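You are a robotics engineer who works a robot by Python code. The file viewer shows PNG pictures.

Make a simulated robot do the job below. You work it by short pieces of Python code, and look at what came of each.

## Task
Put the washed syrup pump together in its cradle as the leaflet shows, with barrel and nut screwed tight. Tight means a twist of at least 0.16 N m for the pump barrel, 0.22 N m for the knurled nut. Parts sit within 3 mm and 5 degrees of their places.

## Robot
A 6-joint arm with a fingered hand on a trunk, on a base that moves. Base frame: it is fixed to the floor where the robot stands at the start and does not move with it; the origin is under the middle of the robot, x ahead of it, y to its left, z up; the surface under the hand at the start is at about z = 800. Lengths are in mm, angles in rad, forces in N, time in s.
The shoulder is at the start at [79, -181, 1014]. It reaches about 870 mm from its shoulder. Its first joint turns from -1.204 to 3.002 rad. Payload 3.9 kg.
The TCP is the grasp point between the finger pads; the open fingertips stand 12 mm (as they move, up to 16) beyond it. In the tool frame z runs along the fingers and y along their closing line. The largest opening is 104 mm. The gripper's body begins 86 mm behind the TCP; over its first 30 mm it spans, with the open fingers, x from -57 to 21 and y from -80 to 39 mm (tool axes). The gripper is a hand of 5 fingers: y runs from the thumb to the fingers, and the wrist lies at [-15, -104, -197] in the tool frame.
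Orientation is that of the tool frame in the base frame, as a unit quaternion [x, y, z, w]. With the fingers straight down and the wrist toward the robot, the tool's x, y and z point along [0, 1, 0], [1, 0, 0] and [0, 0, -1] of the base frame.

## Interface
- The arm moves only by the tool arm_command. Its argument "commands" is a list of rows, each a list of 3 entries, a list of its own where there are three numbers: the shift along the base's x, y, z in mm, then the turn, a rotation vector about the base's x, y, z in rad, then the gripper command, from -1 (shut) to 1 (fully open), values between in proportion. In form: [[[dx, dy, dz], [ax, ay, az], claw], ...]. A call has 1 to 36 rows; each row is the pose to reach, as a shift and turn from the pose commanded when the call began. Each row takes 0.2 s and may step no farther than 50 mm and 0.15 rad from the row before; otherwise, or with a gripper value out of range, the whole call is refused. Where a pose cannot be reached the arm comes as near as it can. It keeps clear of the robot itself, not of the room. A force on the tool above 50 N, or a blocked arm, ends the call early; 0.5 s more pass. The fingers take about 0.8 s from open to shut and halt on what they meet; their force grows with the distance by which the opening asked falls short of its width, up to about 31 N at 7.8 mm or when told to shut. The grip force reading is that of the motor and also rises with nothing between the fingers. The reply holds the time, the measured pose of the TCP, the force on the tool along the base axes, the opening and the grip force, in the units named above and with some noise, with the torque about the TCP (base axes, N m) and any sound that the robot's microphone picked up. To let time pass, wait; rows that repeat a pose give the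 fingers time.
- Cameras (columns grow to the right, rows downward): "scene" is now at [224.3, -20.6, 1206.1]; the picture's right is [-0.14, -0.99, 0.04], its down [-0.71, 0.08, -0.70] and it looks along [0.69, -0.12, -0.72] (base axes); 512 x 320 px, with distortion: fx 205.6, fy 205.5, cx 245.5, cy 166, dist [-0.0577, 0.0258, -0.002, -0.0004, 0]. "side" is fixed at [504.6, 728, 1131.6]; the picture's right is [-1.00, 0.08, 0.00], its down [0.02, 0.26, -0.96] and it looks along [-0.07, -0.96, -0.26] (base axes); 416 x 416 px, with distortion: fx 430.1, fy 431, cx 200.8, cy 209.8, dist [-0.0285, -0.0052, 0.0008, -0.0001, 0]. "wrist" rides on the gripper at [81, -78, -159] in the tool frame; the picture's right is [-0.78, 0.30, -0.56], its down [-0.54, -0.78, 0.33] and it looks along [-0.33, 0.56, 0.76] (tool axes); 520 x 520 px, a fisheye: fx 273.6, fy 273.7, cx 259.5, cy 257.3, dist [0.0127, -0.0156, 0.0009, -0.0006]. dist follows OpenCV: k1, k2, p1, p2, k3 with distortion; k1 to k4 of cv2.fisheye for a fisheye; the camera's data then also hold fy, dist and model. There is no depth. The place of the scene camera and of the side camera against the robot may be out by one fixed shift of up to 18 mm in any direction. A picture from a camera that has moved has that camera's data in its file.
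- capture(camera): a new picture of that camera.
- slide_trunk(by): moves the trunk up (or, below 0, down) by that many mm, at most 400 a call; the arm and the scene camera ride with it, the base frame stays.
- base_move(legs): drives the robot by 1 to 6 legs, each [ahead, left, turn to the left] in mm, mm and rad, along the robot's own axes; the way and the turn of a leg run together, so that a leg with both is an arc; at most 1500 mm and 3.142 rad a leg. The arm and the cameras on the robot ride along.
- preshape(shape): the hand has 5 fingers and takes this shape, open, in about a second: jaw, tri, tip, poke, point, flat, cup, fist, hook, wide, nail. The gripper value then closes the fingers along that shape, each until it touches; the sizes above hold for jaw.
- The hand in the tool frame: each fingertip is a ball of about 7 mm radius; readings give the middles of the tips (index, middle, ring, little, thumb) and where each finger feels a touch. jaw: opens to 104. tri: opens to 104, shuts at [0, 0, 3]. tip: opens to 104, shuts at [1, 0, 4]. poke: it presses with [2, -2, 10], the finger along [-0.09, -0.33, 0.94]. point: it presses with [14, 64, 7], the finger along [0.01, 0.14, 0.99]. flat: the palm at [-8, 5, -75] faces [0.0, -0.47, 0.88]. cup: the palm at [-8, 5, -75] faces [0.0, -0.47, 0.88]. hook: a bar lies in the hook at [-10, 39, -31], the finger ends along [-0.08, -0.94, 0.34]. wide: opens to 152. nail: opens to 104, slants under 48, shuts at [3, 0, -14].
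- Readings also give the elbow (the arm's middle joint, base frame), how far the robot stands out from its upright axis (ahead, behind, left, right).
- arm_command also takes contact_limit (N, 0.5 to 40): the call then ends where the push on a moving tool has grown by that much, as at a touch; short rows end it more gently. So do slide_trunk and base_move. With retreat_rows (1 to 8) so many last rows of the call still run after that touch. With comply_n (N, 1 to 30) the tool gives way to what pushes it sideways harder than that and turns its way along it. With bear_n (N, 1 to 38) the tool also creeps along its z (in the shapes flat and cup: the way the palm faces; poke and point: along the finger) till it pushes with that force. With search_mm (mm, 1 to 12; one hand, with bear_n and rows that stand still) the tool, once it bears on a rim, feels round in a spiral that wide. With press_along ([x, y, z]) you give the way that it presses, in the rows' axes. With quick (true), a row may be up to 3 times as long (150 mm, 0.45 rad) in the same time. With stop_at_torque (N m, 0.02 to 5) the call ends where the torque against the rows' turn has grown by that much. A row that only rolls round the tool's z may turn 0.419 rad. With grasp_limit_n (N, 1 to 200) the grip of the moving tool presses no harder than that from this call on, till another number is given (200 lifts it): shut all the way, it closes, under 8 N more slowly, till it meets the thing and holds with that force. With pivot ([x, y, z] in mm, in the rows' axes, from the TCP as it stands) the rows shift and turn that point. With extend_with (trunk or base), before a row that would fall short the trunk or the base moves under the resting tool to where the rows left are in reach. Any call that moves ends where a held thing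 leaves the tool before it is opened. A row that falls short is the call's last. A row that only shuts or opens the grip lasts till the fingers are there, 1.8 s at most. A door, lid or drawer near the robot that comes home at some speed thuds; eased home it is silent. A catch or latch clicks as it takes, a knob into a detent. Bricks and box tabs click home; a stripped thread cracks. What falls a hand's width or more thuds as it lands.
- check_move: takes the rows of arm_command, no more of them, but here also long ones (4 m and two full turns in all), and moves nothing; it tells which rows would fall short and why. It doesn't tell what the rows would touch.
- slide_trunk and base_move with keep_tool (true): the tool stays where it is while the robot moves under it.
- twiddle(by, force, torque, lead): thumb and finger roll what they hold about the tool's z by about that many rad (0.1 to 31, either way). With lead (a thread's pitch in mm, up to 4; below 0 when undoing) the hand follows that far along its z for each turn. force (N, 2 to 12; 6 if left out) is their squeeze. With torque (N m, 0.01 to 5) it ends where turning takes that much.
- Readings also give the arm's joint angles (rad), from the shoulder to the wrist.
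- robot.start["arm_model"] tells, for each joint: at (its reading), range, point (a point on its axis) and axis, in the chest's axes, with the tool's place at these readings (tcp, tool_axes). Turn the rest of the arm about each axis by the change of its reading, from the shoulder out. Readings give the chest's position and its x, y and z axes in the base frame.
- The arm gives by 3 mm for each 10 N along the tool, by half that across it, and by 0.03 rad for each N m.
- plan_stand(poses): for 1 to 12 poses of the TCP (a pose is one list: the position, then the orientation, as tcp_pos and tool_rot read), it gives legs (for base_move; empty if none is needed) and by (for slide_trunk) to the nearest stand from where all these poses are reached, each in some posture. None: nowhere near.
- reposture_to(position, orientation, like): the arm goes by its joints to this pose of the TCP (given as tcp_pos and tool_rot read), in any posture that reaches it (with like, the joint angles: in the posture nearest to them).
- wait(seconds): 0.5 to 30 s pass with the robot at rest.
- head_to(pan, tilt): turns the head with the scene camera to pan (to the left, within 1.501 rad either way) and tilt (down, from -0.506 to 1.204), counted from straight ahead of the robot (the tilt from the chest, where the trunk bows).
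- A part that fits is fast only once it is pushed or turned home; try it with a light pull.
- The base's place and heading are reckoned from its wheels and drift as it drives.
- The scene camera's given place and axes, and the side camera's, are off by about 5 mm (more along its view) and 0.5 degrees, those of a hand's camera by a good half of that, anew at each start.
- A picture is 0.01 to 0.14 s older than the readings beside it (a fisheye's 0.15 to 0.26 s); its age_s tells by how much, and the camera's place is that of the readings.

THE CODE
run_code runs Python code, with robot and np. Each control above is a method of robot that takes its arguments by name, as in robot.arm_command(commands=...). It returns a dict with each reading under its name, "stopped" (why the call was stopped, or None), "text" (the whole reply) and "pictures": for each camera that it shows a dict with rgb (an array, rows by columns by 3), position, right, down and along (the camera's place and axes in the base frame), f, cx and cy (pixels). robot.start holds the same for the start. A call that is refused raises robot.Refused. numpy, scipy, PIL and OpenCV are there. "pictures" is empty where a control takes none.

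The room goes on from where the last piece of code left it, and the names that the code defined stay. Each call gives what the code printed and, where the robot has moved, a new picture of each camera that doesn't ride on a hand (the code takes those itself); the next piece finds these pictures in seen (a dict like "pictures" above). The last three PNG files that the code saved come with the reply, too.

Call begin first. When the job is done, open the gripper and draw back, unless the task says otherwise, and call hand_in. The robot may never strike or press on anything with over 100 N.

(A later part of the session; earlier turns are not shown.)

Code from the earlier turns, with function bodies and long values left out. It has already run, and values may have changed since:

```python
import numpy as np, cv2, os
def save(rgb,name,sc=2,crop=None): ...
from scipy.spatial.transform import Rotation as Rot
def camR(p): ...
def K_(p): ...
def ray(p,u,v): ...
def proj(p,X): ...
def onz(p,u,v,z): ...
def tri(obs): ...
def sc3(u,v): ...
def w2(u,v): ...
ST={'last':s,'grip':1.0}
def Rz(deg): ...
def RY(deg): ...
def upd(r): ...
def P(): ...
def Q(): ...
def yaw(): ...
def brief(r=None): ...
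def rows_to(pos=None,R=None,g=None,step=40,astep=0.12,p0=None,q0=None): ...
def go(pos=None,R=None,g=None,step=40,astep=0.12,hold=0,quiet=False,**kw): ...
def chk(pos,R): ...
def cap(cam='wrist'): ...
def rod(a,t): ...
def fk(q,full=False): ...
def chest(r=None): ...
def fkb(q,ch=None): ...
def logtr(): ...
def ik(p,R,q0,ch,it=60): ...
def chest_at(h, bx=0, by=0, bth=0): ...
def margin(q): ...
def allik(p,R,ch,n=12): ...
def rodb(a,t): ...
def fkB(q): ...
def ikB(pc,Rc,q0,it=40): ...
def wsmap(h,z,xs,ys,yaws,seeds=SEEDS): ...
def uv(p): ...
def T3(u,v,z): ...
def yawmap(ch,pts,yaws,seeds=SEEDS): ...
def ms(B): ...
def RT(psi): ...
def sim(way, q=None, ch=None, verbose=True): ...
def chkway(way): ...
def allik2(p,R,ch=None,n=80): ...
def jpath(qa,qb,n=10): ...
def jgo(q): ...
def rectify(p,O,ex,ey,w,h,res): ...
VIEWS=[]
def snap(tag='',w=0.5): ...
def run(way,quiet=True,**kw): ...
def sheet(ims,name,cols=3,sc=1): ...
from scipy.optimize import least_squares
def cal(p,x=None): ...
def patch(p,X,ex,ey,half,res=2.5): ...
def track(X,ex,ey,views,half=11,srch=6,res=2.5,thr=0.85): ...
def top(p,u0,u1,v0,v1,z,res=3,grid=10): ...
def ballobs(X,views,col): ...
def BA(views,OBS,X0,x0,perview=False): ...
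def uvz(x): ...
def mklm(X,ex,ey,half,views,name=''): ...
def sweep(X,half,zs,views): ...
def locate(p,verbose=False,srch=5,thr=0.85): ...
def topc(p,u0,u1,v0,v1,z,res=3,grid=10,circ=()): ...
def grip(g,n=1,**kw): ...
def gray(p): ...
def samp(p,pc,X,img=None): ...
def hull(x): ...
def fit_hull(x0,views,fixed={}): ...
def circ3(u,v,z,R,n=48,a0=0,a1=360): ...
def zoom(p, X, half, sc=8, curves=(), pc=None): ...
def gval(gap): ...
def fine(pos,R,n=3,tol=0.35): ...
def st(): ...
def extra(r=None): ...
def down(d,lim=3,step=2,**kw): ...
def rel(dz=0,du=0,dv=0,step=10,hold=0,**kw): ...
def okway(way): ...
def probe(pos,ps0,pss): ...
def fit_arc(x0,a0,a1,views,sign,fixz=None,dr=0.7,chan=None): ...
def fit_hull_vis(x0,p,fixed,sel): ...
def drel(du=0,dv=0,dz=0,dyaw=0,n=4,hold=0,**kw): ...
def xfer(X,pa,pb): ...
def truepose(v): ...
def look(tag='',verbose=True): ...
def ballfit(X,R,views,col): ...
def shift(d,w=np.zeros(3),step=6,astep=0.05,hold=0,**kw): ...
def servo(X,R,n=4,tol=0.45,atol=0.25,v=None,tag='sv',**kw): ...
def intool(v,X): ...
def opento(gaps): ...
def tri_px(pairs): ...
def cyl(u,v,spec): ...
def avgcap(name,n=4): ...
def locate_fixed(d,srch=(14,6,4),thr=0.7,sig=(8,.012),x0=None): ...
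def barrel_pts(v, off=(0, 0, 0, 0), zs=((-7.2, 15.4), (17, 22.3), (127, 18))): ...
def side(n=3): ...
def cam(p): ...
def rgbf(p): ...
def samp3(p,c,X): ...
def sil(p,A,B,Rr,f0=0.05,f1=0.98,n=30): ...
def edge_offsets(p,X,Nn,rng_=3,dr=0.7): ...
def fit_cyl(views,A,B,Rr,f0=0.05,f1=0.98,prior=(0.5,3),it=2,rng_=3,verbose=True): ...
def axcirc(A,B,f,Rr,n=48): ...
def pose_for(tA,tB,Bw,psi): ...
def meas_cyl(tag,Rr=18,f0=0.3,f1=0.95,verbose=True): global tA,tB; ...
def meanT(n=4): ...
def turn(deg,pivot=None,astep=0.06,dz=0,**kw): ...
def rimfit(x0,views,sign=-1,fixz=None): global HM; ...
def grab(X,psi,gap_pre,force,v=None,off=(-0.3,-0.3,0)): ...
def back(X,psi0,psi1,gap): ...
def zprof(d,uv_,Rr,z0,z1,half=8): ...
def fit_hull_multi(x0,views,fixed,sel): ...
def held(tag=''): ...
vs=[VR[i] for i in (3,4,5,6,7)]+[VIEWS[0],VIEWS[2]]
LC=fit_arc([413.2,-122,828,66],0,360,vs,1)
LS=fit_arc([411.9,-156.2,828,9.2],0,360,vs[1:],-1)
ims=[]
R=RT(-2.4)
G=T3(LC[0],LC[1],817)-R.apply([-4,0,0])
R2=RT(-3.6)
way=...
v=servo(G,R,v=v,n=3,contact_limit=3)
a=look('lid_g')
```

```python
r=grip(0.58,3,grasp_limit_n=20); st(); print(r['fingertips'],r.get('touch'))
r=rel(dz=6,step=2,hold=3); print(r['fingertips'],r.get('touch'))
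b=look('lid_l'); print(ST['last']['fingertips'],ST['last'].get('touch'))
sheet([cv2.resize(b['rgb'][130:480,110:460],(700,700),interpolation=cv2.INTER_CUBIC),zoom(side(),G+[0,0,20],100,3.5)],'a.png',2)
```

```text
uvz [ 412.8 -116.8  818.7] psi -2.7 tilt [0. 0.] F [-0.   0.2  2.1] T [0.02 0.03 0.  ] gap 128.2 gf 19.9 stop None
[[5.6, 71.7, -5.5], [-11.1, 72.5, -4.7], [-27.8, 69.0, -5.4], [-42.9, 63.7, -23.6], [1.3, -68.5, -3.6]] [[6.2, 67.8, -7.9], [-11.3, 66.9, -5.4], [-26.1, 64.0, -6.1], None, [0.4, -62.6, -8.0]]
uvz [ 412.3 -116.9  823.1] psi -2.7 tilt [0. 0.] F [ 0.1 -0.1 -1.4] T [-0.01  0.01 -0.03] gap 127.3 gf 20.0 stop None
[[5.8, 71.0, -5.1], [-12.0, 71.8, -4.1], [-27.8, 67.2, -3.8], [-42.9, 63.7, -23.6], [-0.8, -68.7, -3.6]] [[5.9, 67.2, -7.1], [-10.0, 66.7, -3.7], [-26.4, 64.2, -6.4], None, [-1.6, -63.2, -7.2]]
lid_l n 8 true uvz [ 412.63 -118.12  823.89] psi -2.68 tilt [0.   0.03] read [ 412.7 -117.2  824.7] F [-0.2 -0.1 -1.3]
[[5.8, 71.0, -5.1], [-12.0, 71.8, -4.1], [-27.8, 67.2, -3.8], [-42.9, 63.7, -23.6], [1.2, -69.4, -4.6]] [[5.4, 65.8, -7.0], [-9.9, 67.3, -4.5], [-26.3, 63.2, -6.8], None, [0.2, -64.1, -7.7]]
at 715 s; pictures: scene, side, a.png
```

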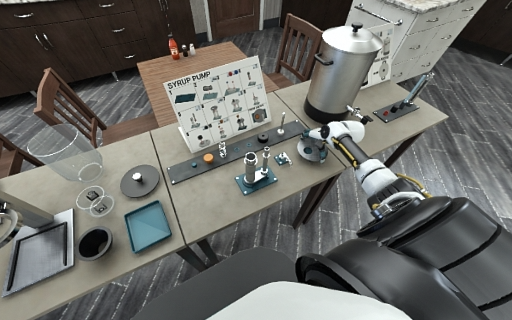

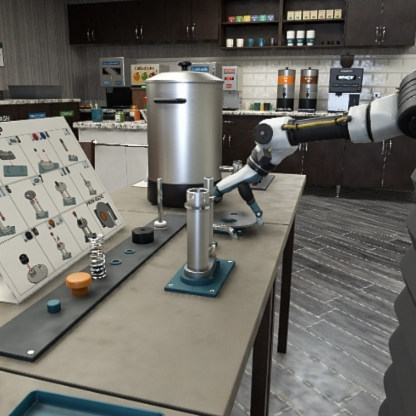

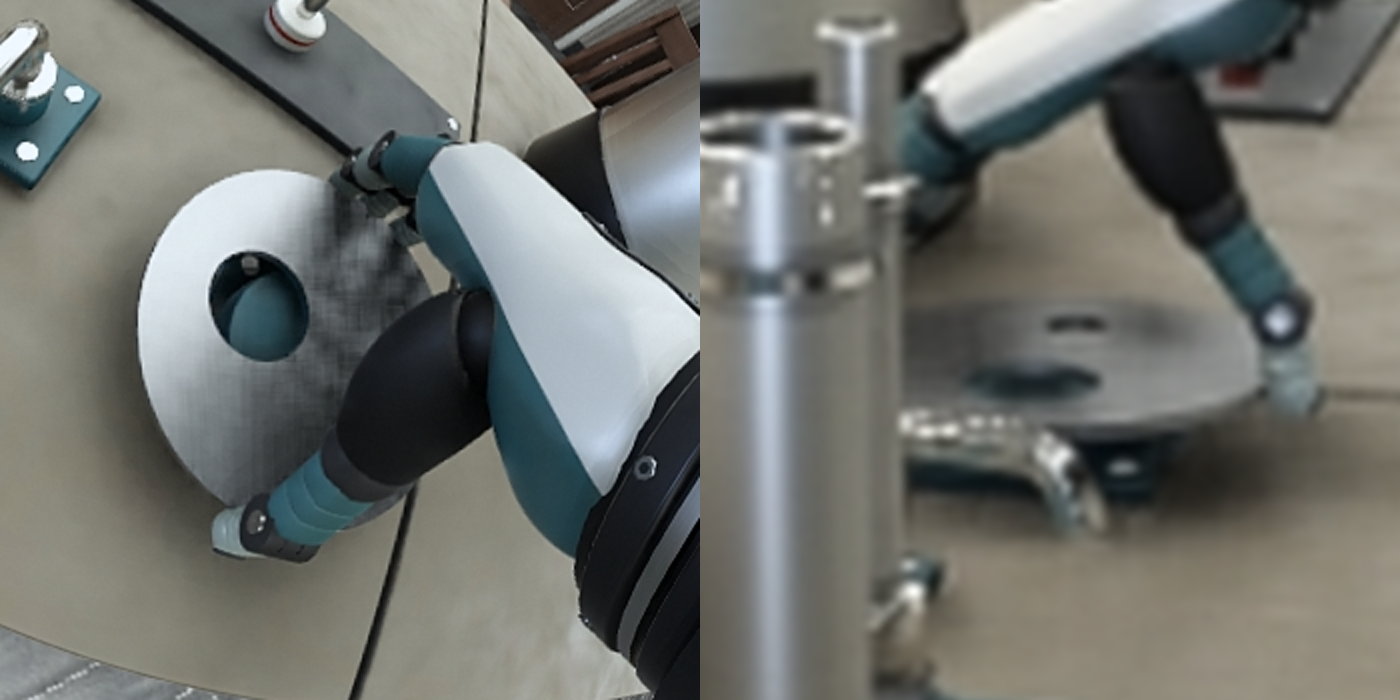

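```python
def lidfit(v,x0=None,fixz=None):
    # pose of lid in tool frame: centre x,y,z(top), tilt a,b, angle ; uses visible outer rim and big hole
    c=cam(v); x0=np.array([-4.3,1.0,-8.6,0,0,0]) if x0 is None else x0
    t=np.linspace(0,2*np.pi,90,endpoint=False); ring=np.c_[np.cos(t),np.sin(t),0*t]
    def model(x):
        Rl=v['R']*Rot.from_rotvec(x[3:6]); C=v['T']+v['R'].apply(x[:3])
        n=Rl.apply(ring); return C,Rl,[(C+66*n,n,1),(C+Rl.apply([25.95,0,0])+19.2*n,n,-1)]
    C,Rl,cs=model(x0); sel=[]
    for X,n,sg in cs:
        m=proj(c,X).round().astype(int).clip(0,519); Xt=(X-v['T'])@v['R'].as_matrix()
        sel.append((Xt[:,0]>12) if sg==1 else np.ones(len(X),bool))
    x=x0.copy()
    for it in range(3):
        C,Rl,cs=model(x); obs=[]
        for (X,n,sg),s_ in zip(cs,sel):
            tt,g=edge_offsets(v,X[s_],n[s_],3 if it==0 else 1.2,0.5); obs.append((proj(c,X[s_]+tt[:,None]*n[s_]),g>15))
        def f(x):
            C,Rl,cs=model(x); out=[]
            for (X,n,sg),s_,(m,ok) in zip(cs,sel,obs):
                a=proj(c,X[s_]); tg=proj(c,X[s_]+np.cross(Rl.apply([0,0,1]),n[s_]))-a; tg/=np.linalg.norm(tg,axis=1)[:,None]
                e=(m-a); out.append((e[:,0]*tg[:,1]-e[:,1]*tg[:,0])[ok]/0.3)
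            return np.r_[np.concatenate(out),(x-x0)/[3,3,2,.03,.03,.05]]
        x=least_squares(f,x,loss='cauchy',x_scale=[1,1,1,.01,.01,.01]).x
    C,Rl,cs=model(x); print('lid in tool',x[:3].round(2),np.degrees(x[3:]).round(2),'big',uvz(C+Rl.apply([25.95,0,0])).round(2),'small',uvz(C+Rl.apply([-33.9,0,0])).round(2))
    return x,[c_[0] for c_ in cs]+[C+Rl.apply([-33.9,0,0])+9*Rl.apply(ring[::3])]
xl,cv_=lidfit(b)
upd(robot.wait(seconds=10)); c=look('lid_w'); print(ST['last']['fingertips'],ST['last'].get('touch'))
xl,cv_=lidfit(c,xl)
sheet([zoom(c,c['T']+[0,0,8],80,5,cv_),zoom(side(),c['T']+[0,0,8],80,5,cv_)],'a.png',2)
```

```text
lid in tool [-5.28  1.63 -8.67] [ 0.38  0.   -0.74] big [414.89 -97.54 832.57] small [ 412.87 -157.35  832.53]
lid_w n 8 true uvz [ 412.68 -118.16  823.88] psi -2.68 tilt [0.01 0.03] read [ 412.8 -117.3  824.7] F [-0.   0.2 -1.7]
[[5.8, 71.0, -5.1], [-11.5, 71.0, -2.6], [-28.3, 67.2, -2.5], [-42.9, 63.7, -23.6], [0.1, -71.0, -3.9]] [[5.2, 65.0, -6.9], [-9.8, 66.1, -3.1], [-26.2, 63.3, -5.0], None, [0.5, -65.2, -8.1]]
lid in tool [-5.2   0.54 -7.86] [ 0.23  0.34 -0.43] big [413.99 -97.46 831.91] small [ 411.63 -157.26  831.52]
at 725 s; pictures: scene, side, a.png
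```

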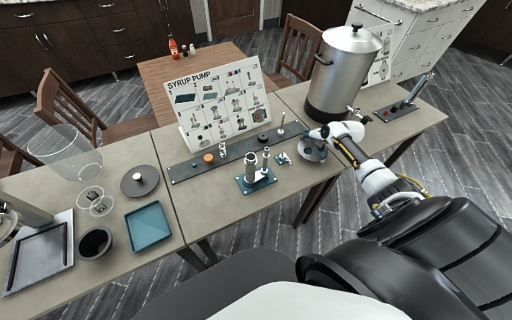

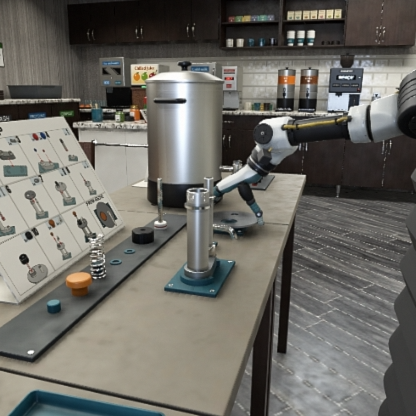

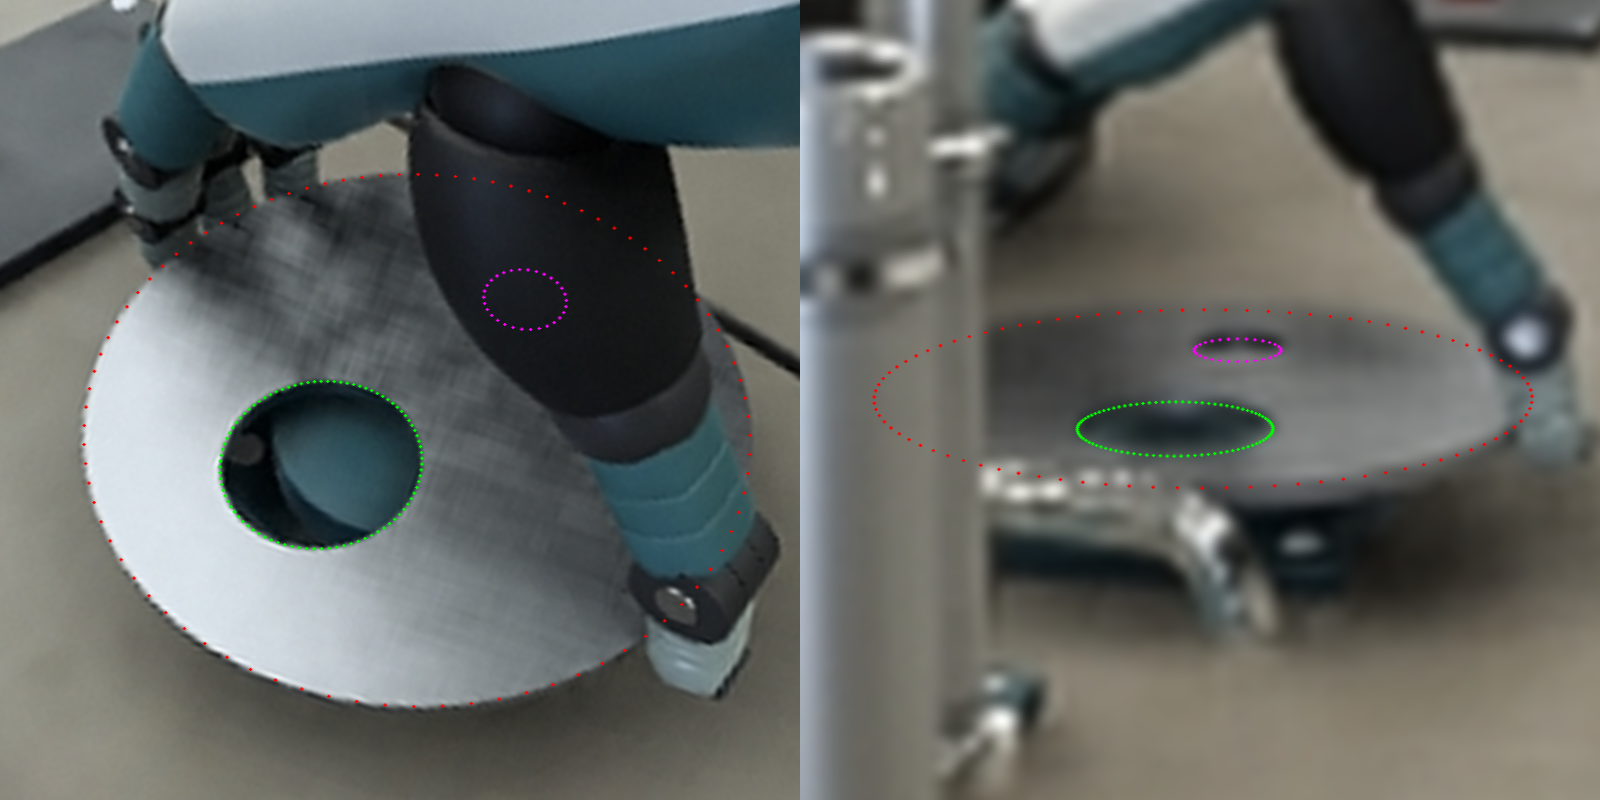

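```python
for i in range(2):
    upd(robot.wait(seconds=8)); c=look('lid_w'); print(ST['last']['fingertips'],ST['last'].get('touch'),ST['last']['gripper_force'])
    xl,cv_=lidfit(c,xl)
```

```text
lid_w n 8 true uvz [ 412.64 -118.17  823.87] psi -2.68 tilt [0.01 0.03] read [ 412.8 -117.3  824.7] F [-0.1  0.  -1.6]
[[5.8, 71.0, -5.1], [-10.8, 70.0, -3.1], [-28.3, 67.2, -2.5], [-42.9, 63.7, -23.6], [0.5, -70.3, -3.9]] [[5.1, 64.5, -6.4], [-11.1, 65.5, -3.1], [-26.5, 63.0, -4.9], None, [-1.1, -65.2, -7.7]] 20.5
lid in tool [-5.37  0.54 -7.84] [ 0.26  1.43 -0.36] big [413.98 -97.64 832.37] small [ 411.56 -157.43  830.84]
lid_w n 8 true uvz [ 412.65 -118.16  823.88] psi -2.68 tilt [0.01 0.03] read [ 412.8 -117.3  824.7] F [ 0.  -0.1 -1.1]
[[5.7, 71.8, -4.7], [-11.2, 70.7, -2.7], [-28.1, 67.3, -2.8], [-42.9, 63.7, -23.6], [0.6, -68.5, -3.8]] [[4.9, 65.8, -7.0], [-10.3, 67.1, -2.8], [-25.6, 62.4, -4.7], None, [0.0, -64.1, -8.5]] 20.0
lid in tool [-5.31  1.34 -8.32] [ 0.26  1.99 -0.36] big [414.78 -97.62 833.11] small [ 412.35 -157.39  831.  ]
at 742 s; pictures: scene, side
```

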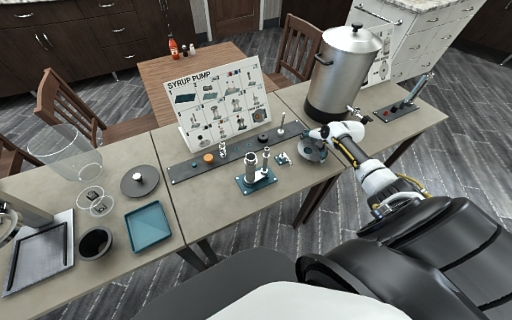

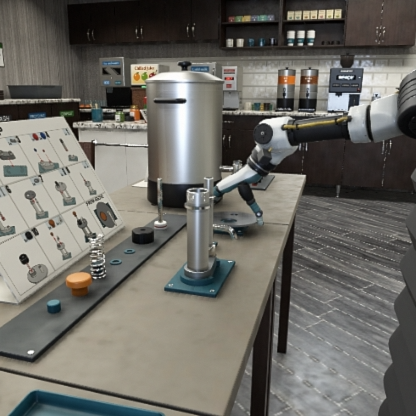

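```python
BT=np.array([416.4,184.3]); TTc=np.array([412.7,124.2])
def lid_pose(xl,ztop):
    dv=BT-TTc; ang=np.degrees(np.arctan2(dv[1],dv[0]))-90; Rl=RT(ang); mid=(BT+TTc)/2
    C=T3(*mid,ztop)-Rl.apply([(25.95-33.9)/2,0,0]); R=Rl*Rot.from_rotvec(xl[3:6]).inv()
    return C-R.apply(xl[:3]),R
X,R2=lid_pose(xl,990)
run([(G+[0,0,30],R),(G+[0,0,62],R),(T3(460,-60,890),R),(T3(465,25,900),R2),(T3(465,30,990),R2),(T3(440,120,990),R2),(X+[0,0,4],R2)],step=22)
v=look('lid_o'); print(ST['last']['fingertips'],ST['last'].get('touch'))
xl,cv_=lidfit(v,xl)
sheet([zoom(v,v['T']+[0,0,8],80,5,cv_),zoom(side(),v['T']+[0,0,8],80,5,cv_)],'a.png',2)
```

```text
lid_o n 49 true uvz [412.96 163.45 985.52] psi -4.13 tilt [ 0.03 -1.93] read [413.6 164.7 985.1] F [-0.2  0.1 -0.9]
[[6.1, 71.1, -5.2], [-11.2, 70.7, -2.7], [-27.8, 67.3, -3.0], [-42.9, 63.7, -23.6], [-0.5, -69.8, -3.5]] [[5.1, 66.2, -7.1], [-10.2, 66.1, -2.8], [-26.0, 63.3, -5.1], None, [-0.9, -64.7, -7.5]]
lid in tool [-5.38  1.19 -7.29] [-0.25  2.03 -0.7 ] big [415.3  184.15 993.04] small [411.73 124.41 992.93]
at 752 s; pictures: scene, side, a.png
```

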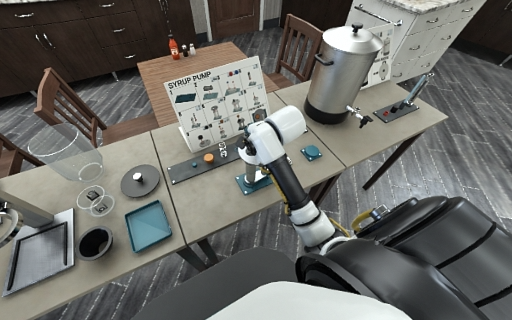

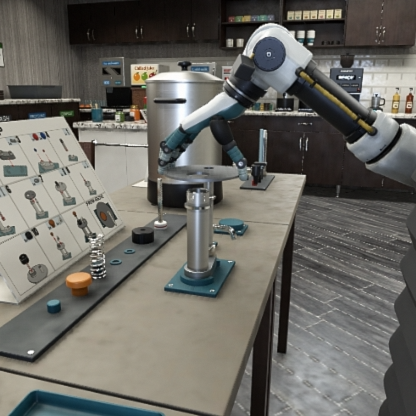

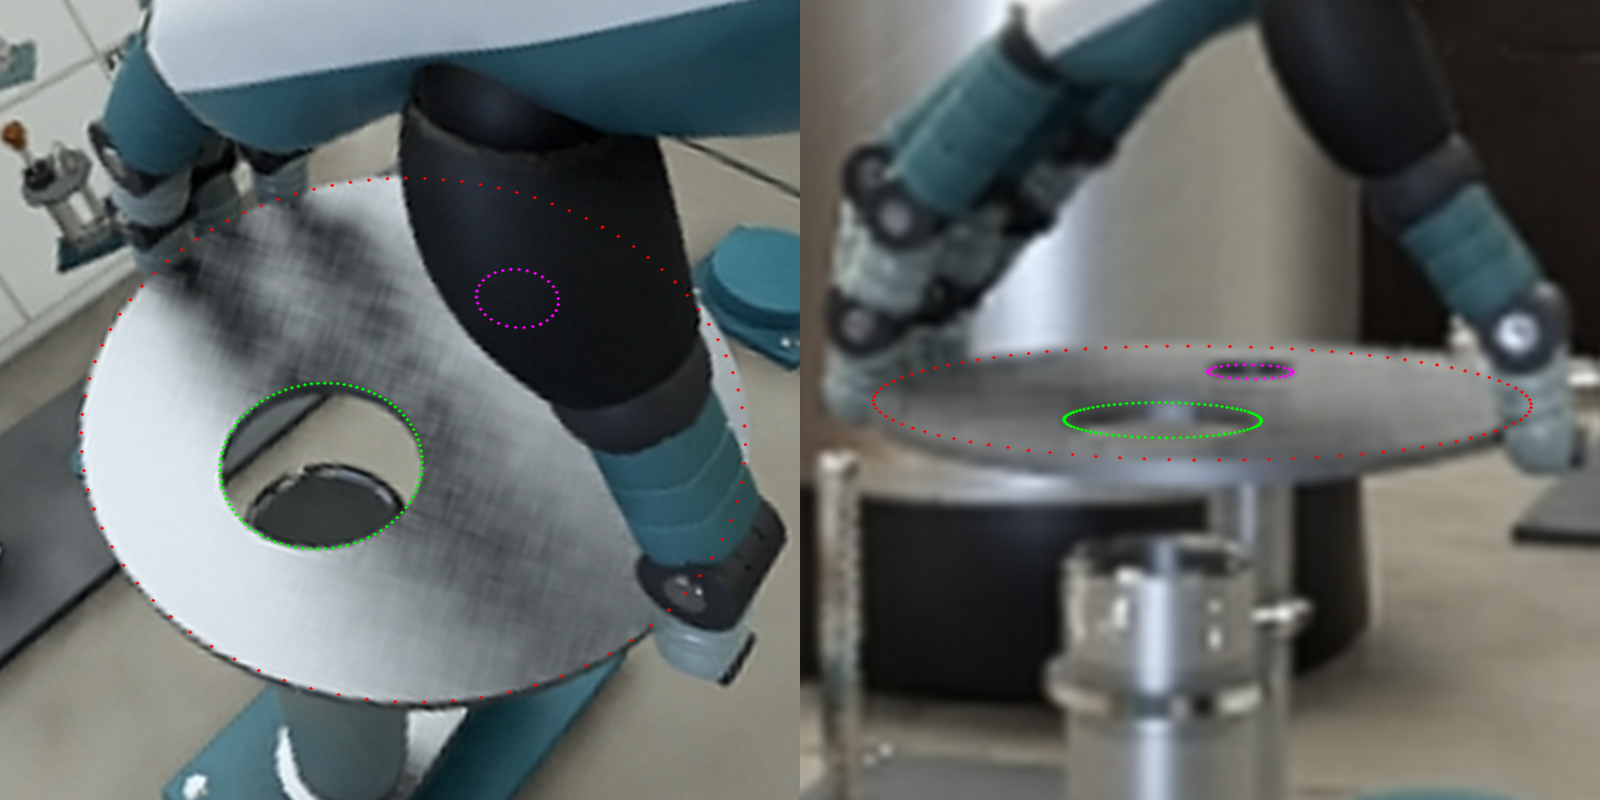

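```python
for i in range(3):
    X,R2=lid_pose(xl,983.5); dd=X-v['T']; w=(R2*v['R'].inv()).as_rotvec()
    if i and np.linalg.norm(dd[:2])<0.45 and abs(w[2])<0.006: break
    shift(dd,w,contact_limit=2.5); v=look('lid_a',False); xl,cv_=lidfit(v,xl)
r=down(12,lim=2.5,step=1.2); v=look('lid_b'); xl,cv_=lidfit(v,xl); print(ST['last'].get('touch'))
sheet([zoom(v,v['T']+[0,0,8],80,5,cv_),zoom(side(),v['T']+[0,0,8],80,5,cv_)],'a.png',2)
```

```text
lid in tool [-5.07  1.16 -7.12] [-0.11  1.09  0.31] big [417.46 185.56 982.58] small [412.85 125.89 983.42]
lid in tool [-5.56  1.66 -5.44] [-0.29  1.96 -0.2 ] big [416.52 182.75 983.02] small [413.35 122.99 982.01]
lid in tool [-5.5   1.25 -7.21] [ 0.15  0.53 -0.55] big [415.07 184.81 984.42] small [412.21 125.04 986.  ]
uvz [413.7 163.9 965.1] psi -3.2 tilt [-0.5 -1.9] F [-0.4  0.4 -1.1] T [ 0.04 -0.02 -0.02] gap 126.3 gf 19.9 stop None
lid_b n 47 true uvz [413.18 164.2  966.36] psi -3.27 tilt [-0.54 -2.  ] read [413.6 163.8 965. ] F [ 0.1 -0.3 -0.9]
lid in tool [-5.54  2.06 -3.94] [-0.59  3.93  0.2 ] big [416.53 184.58 971.34] small [412.91 124.88 969.36]
[[5.6, 66.0, -6.1], [-10.9, 67.2, -2.6], [-26.2, 63.6, -4.6], None, [-1.2, -64.1, -6.8]]
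at 759 s; pictures: scene, side, a.png
```

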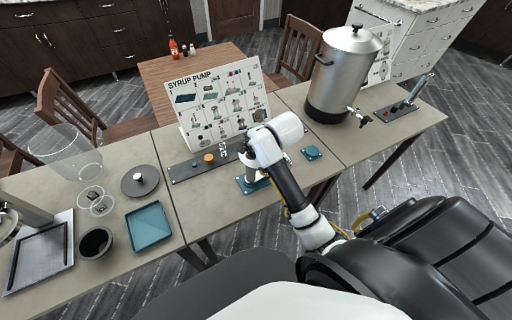

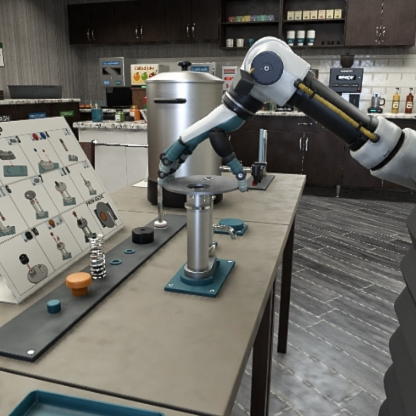

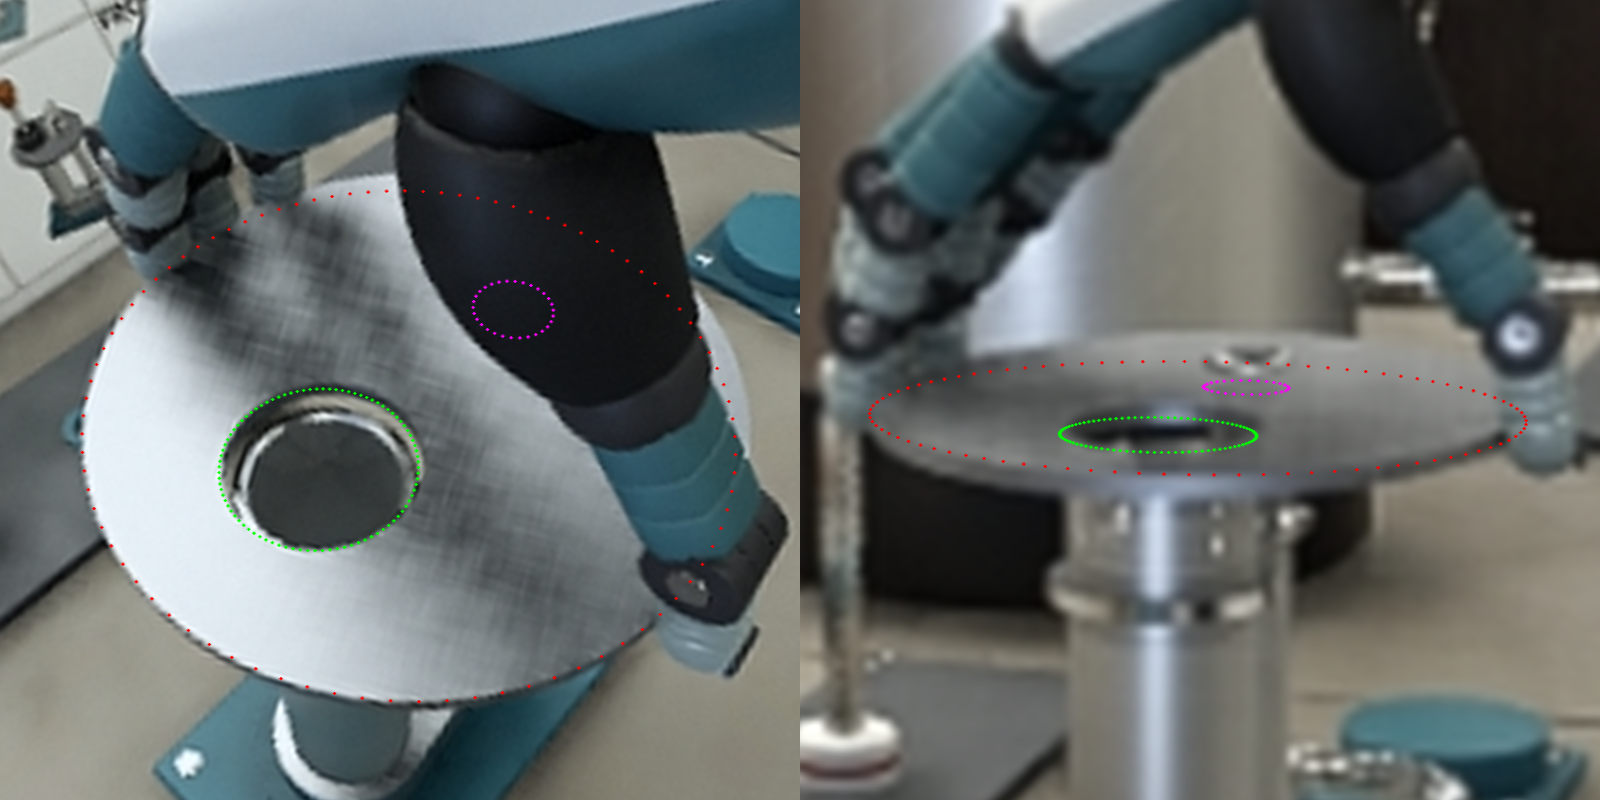

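```python
r=down(32,lim=3,step=1.3); v=look('lid_c'); print(ST['last'].get('touch'))
sheet([zoom(v,v['T']+[0,0,8],80,5),zoom(side(),v['T']+[0,0,8],80,5)],'a.png',2)
```

```text
uvz [413.9 164.3 939.1] psi -3.2 tilt [-0.4 -1.9] F [ 0.2 -0.5 -0.3] T [ 0.06 -0.03 -0.03] gap 127.0 gf 19.8 stop stopped in row 24: the force on the tool changed by as much as was asked; the commanded pose now lies on the row's line, as far along as the tool got
lid_c n 47 true uvz [413.12 164.52 939.87] psi -3.28 tilt [-0.49 -1.97] read [414.  164.3 939.2] F [-0.5 -0.5 -0.4]
[[5.6, 65.7, -6.7], [-11.4, 65.6, -3.0], [-26.3, 62.8, -5.0], None, [-0.4, -63.3, -7.0]]
at 764 s; pictures: scene, side, a.png
```

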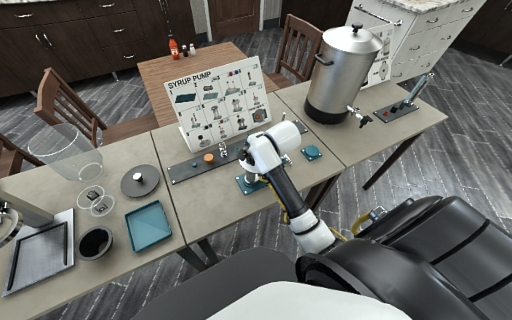

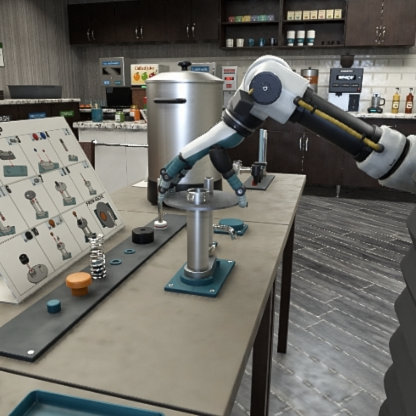

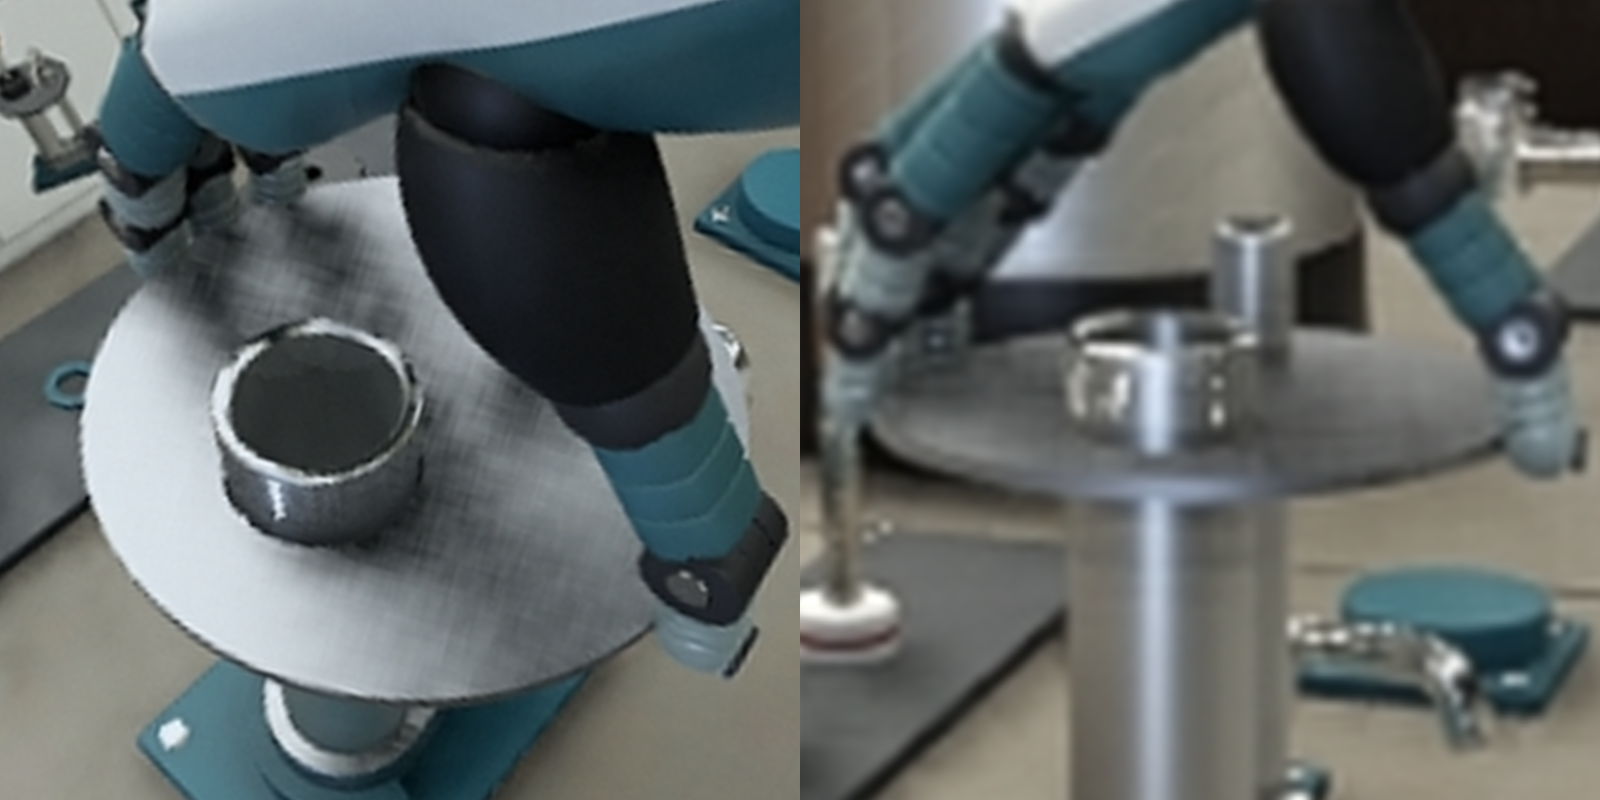

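```python
drel(dz=-1.2,n=1,hold=1)
r=upd(robot.arm_command(commands=[[[0,0,0],[0,0,0],g] for g in (0.76,0.84,0.92,1.0,1.0)])); ST['grip']=1.0; st(); extra()
rel(dz=65,step=10)
run([(T3(440,150,1015),RT(0))]); upd(robot.preshape(shape='tri')); grip(gval(46))
a=look('g1'); run([(T3(450,150,1010),RT(50))]); b=look('g2'); run([(T3(470,150,1010),RT(85))]); c=look('g3')
LF=fit_arc([414.8,158.3,945,66],0,360,[a,b,c],0); print(LF)
TT=rimfit([*TTc,975.5,5.7],[a,b,c]); print(TT); TOP=rimfit([416.4,184.3,965.3,15.45],[a,b,c]); print(TOP)
d=side(); cv_=[circ3(*LF)[0],circ3(*TOP)[0],circ3(*TT)[0]]
sheet([zoom(x,T3(414,158,945),80,5,cv_) for x in (a,b,c,d)],'a.png',2)
```

```text
uvz [414.3 164.2 938.9] psi -3.2 tilt [-0.3 -1.9] F [0.  0.  1.9] T [ 0.01 -0.06  0.  ] gap 126.7 gf 20.2 stop None
uvz [413.5 163.6 937.8] psi -3.3 tilt [-0.5 -1.9] F [-0.3 -0.1  0.4] T [0.04 0.   0.  ] gap 151.8 gf 0.1 stop None
mean force: [-0.28, 0.04, 0.4]
fingertips: [[6.0, 81.9, -13.4], [-10.9, 82.9, -12.9], [-28.0, 82.3, -17.1], [-44.5, 74.2, -34.9], [-0.7, -83.6, -15.1]]
joints allow a turn about the tool's z of: [0.698, -1.745]
uvz [ 412.6  163.6 1003.3] psi -3.2 tilt [-0.4 -2. ] F [ 0.7 -0.6  0.3] T [ 0.01 -0.02  0.03] gap 151.8 gf 0.1 stop None
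g1 n 43 true uvz [ 440.6   150.26 1014.92] psi -0.29 tilt [-0.17  0.19] read [ 441.3  150.5 1015.2] F [ 0.1 -0.4  0.2]
g2 n 10 true uvz [ 449.83  150.44 1009.21] psi 49.93 tilt [ 0.07 -0.13] read [ 449.7  150.8 1009.3] F [0.  0.4 0.2]
g3 n 17 true uvz [ 470.35  149.93 1009.7 ] psi 85.13 tilt [0.15 0.49] read [ 470.8  150.2 1009.7] F [0.4 0.2 0. ]
[414.909 159.046 947.866  66.076]
[412.501 124.886 975.232   6.202]
[416.347 184.583 965.08   15.859]
at 779 s; pictures: scene, side, a.png
```

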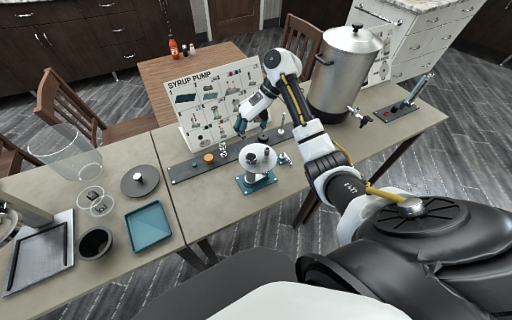

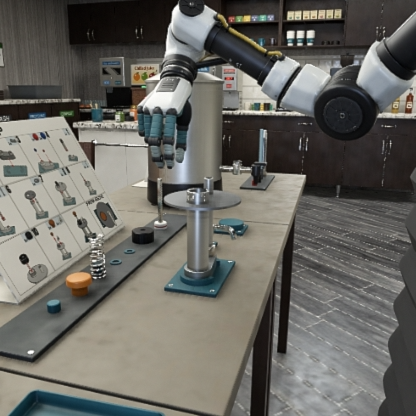

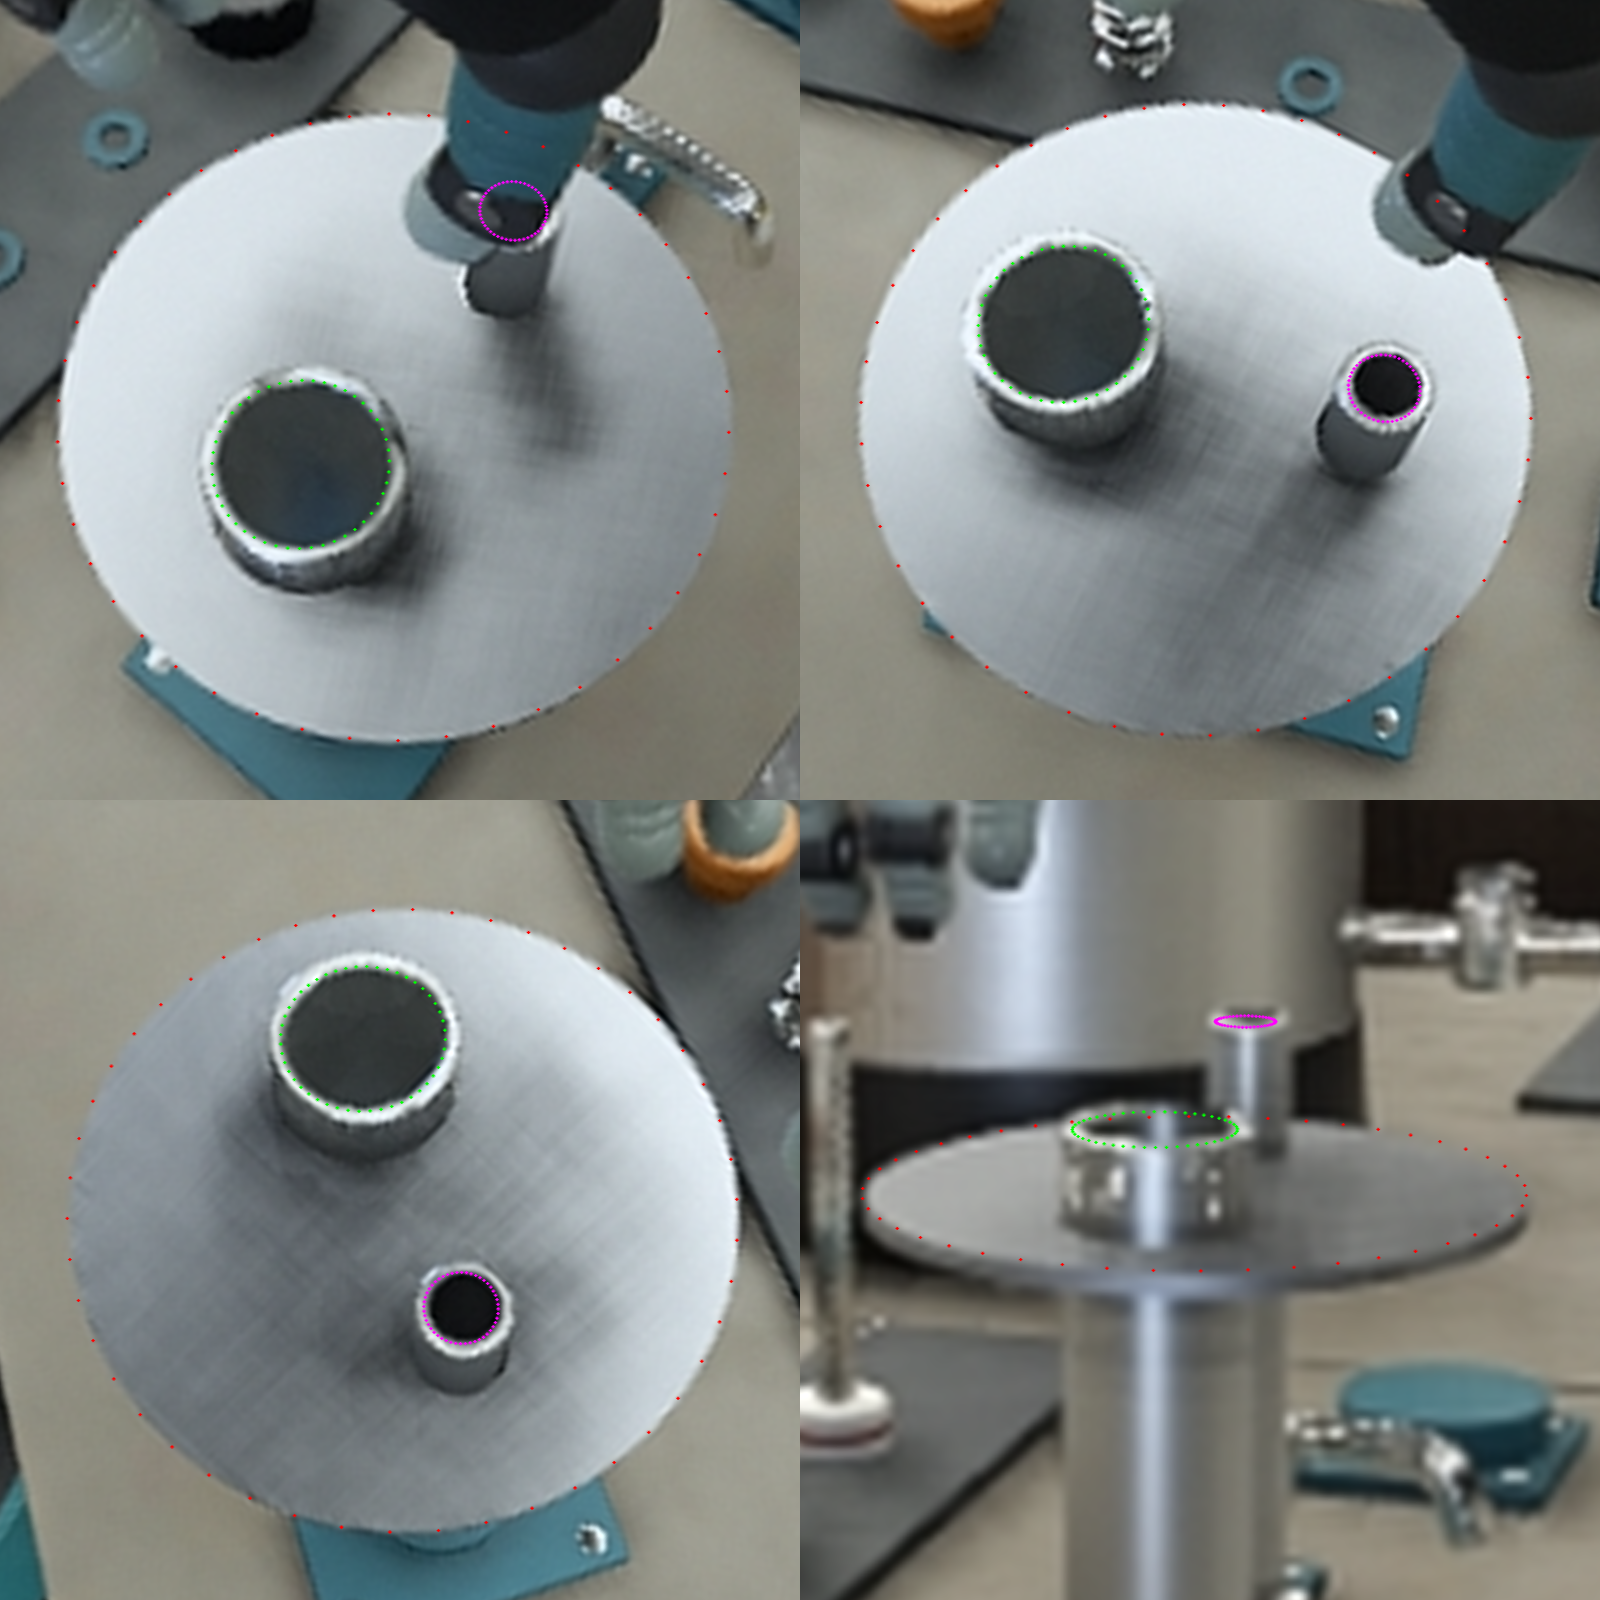

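```python
BT=np.array([416.35,184.45])
VS=[]
run([(T3(520,160,1010),RT(30))])
for u,v_,z,ps in [(560,170,930,10),(585,220,930,15),(585,220,925,60)]:
    run([(T3(u,v_,z),RT(ps))]); VS.append(look(f's{u},{v_},{z},{ps}'))
d=side(); SP=np.array([587,220.5])
cv_=cyl(*SP,[(810,13.5),(880,13.5)])
sheet([zoom(x,T3(*SP,848),(30,52),8,cv_) for x in (VS[0],VS[2],VIEWS[4],d)]+[zoom(x,T3(*SP,848),(30,52),8) for x in (VS[0],VS[2],VIEWS[4],d)],'a.png',4)
```

```text
s560,170,930,10 n 33 true uvz [560.28 171.89 930.11] psi 10.40 tilt [0.21 0.11] read [559.6 171.8 930.5] F [ 0.  -0.1  0.3]
s585,220,930,15 n 24 true uvz [585.3  219.41 930.02] psi 14.93 tilt [-0.13  0.06] read [585.6 219.  930.8] F [-0.1 -0.3 -0.4]
s585,220,925,60 n 12 true uvz [585.   220.06 924.36] psi 59.89 tilt [-0.03  0.3 ] read [586.6 219.9 923.7] F [-0.1  0.1  0.2]
at 787 s; pictures: scene, side, a.png
```

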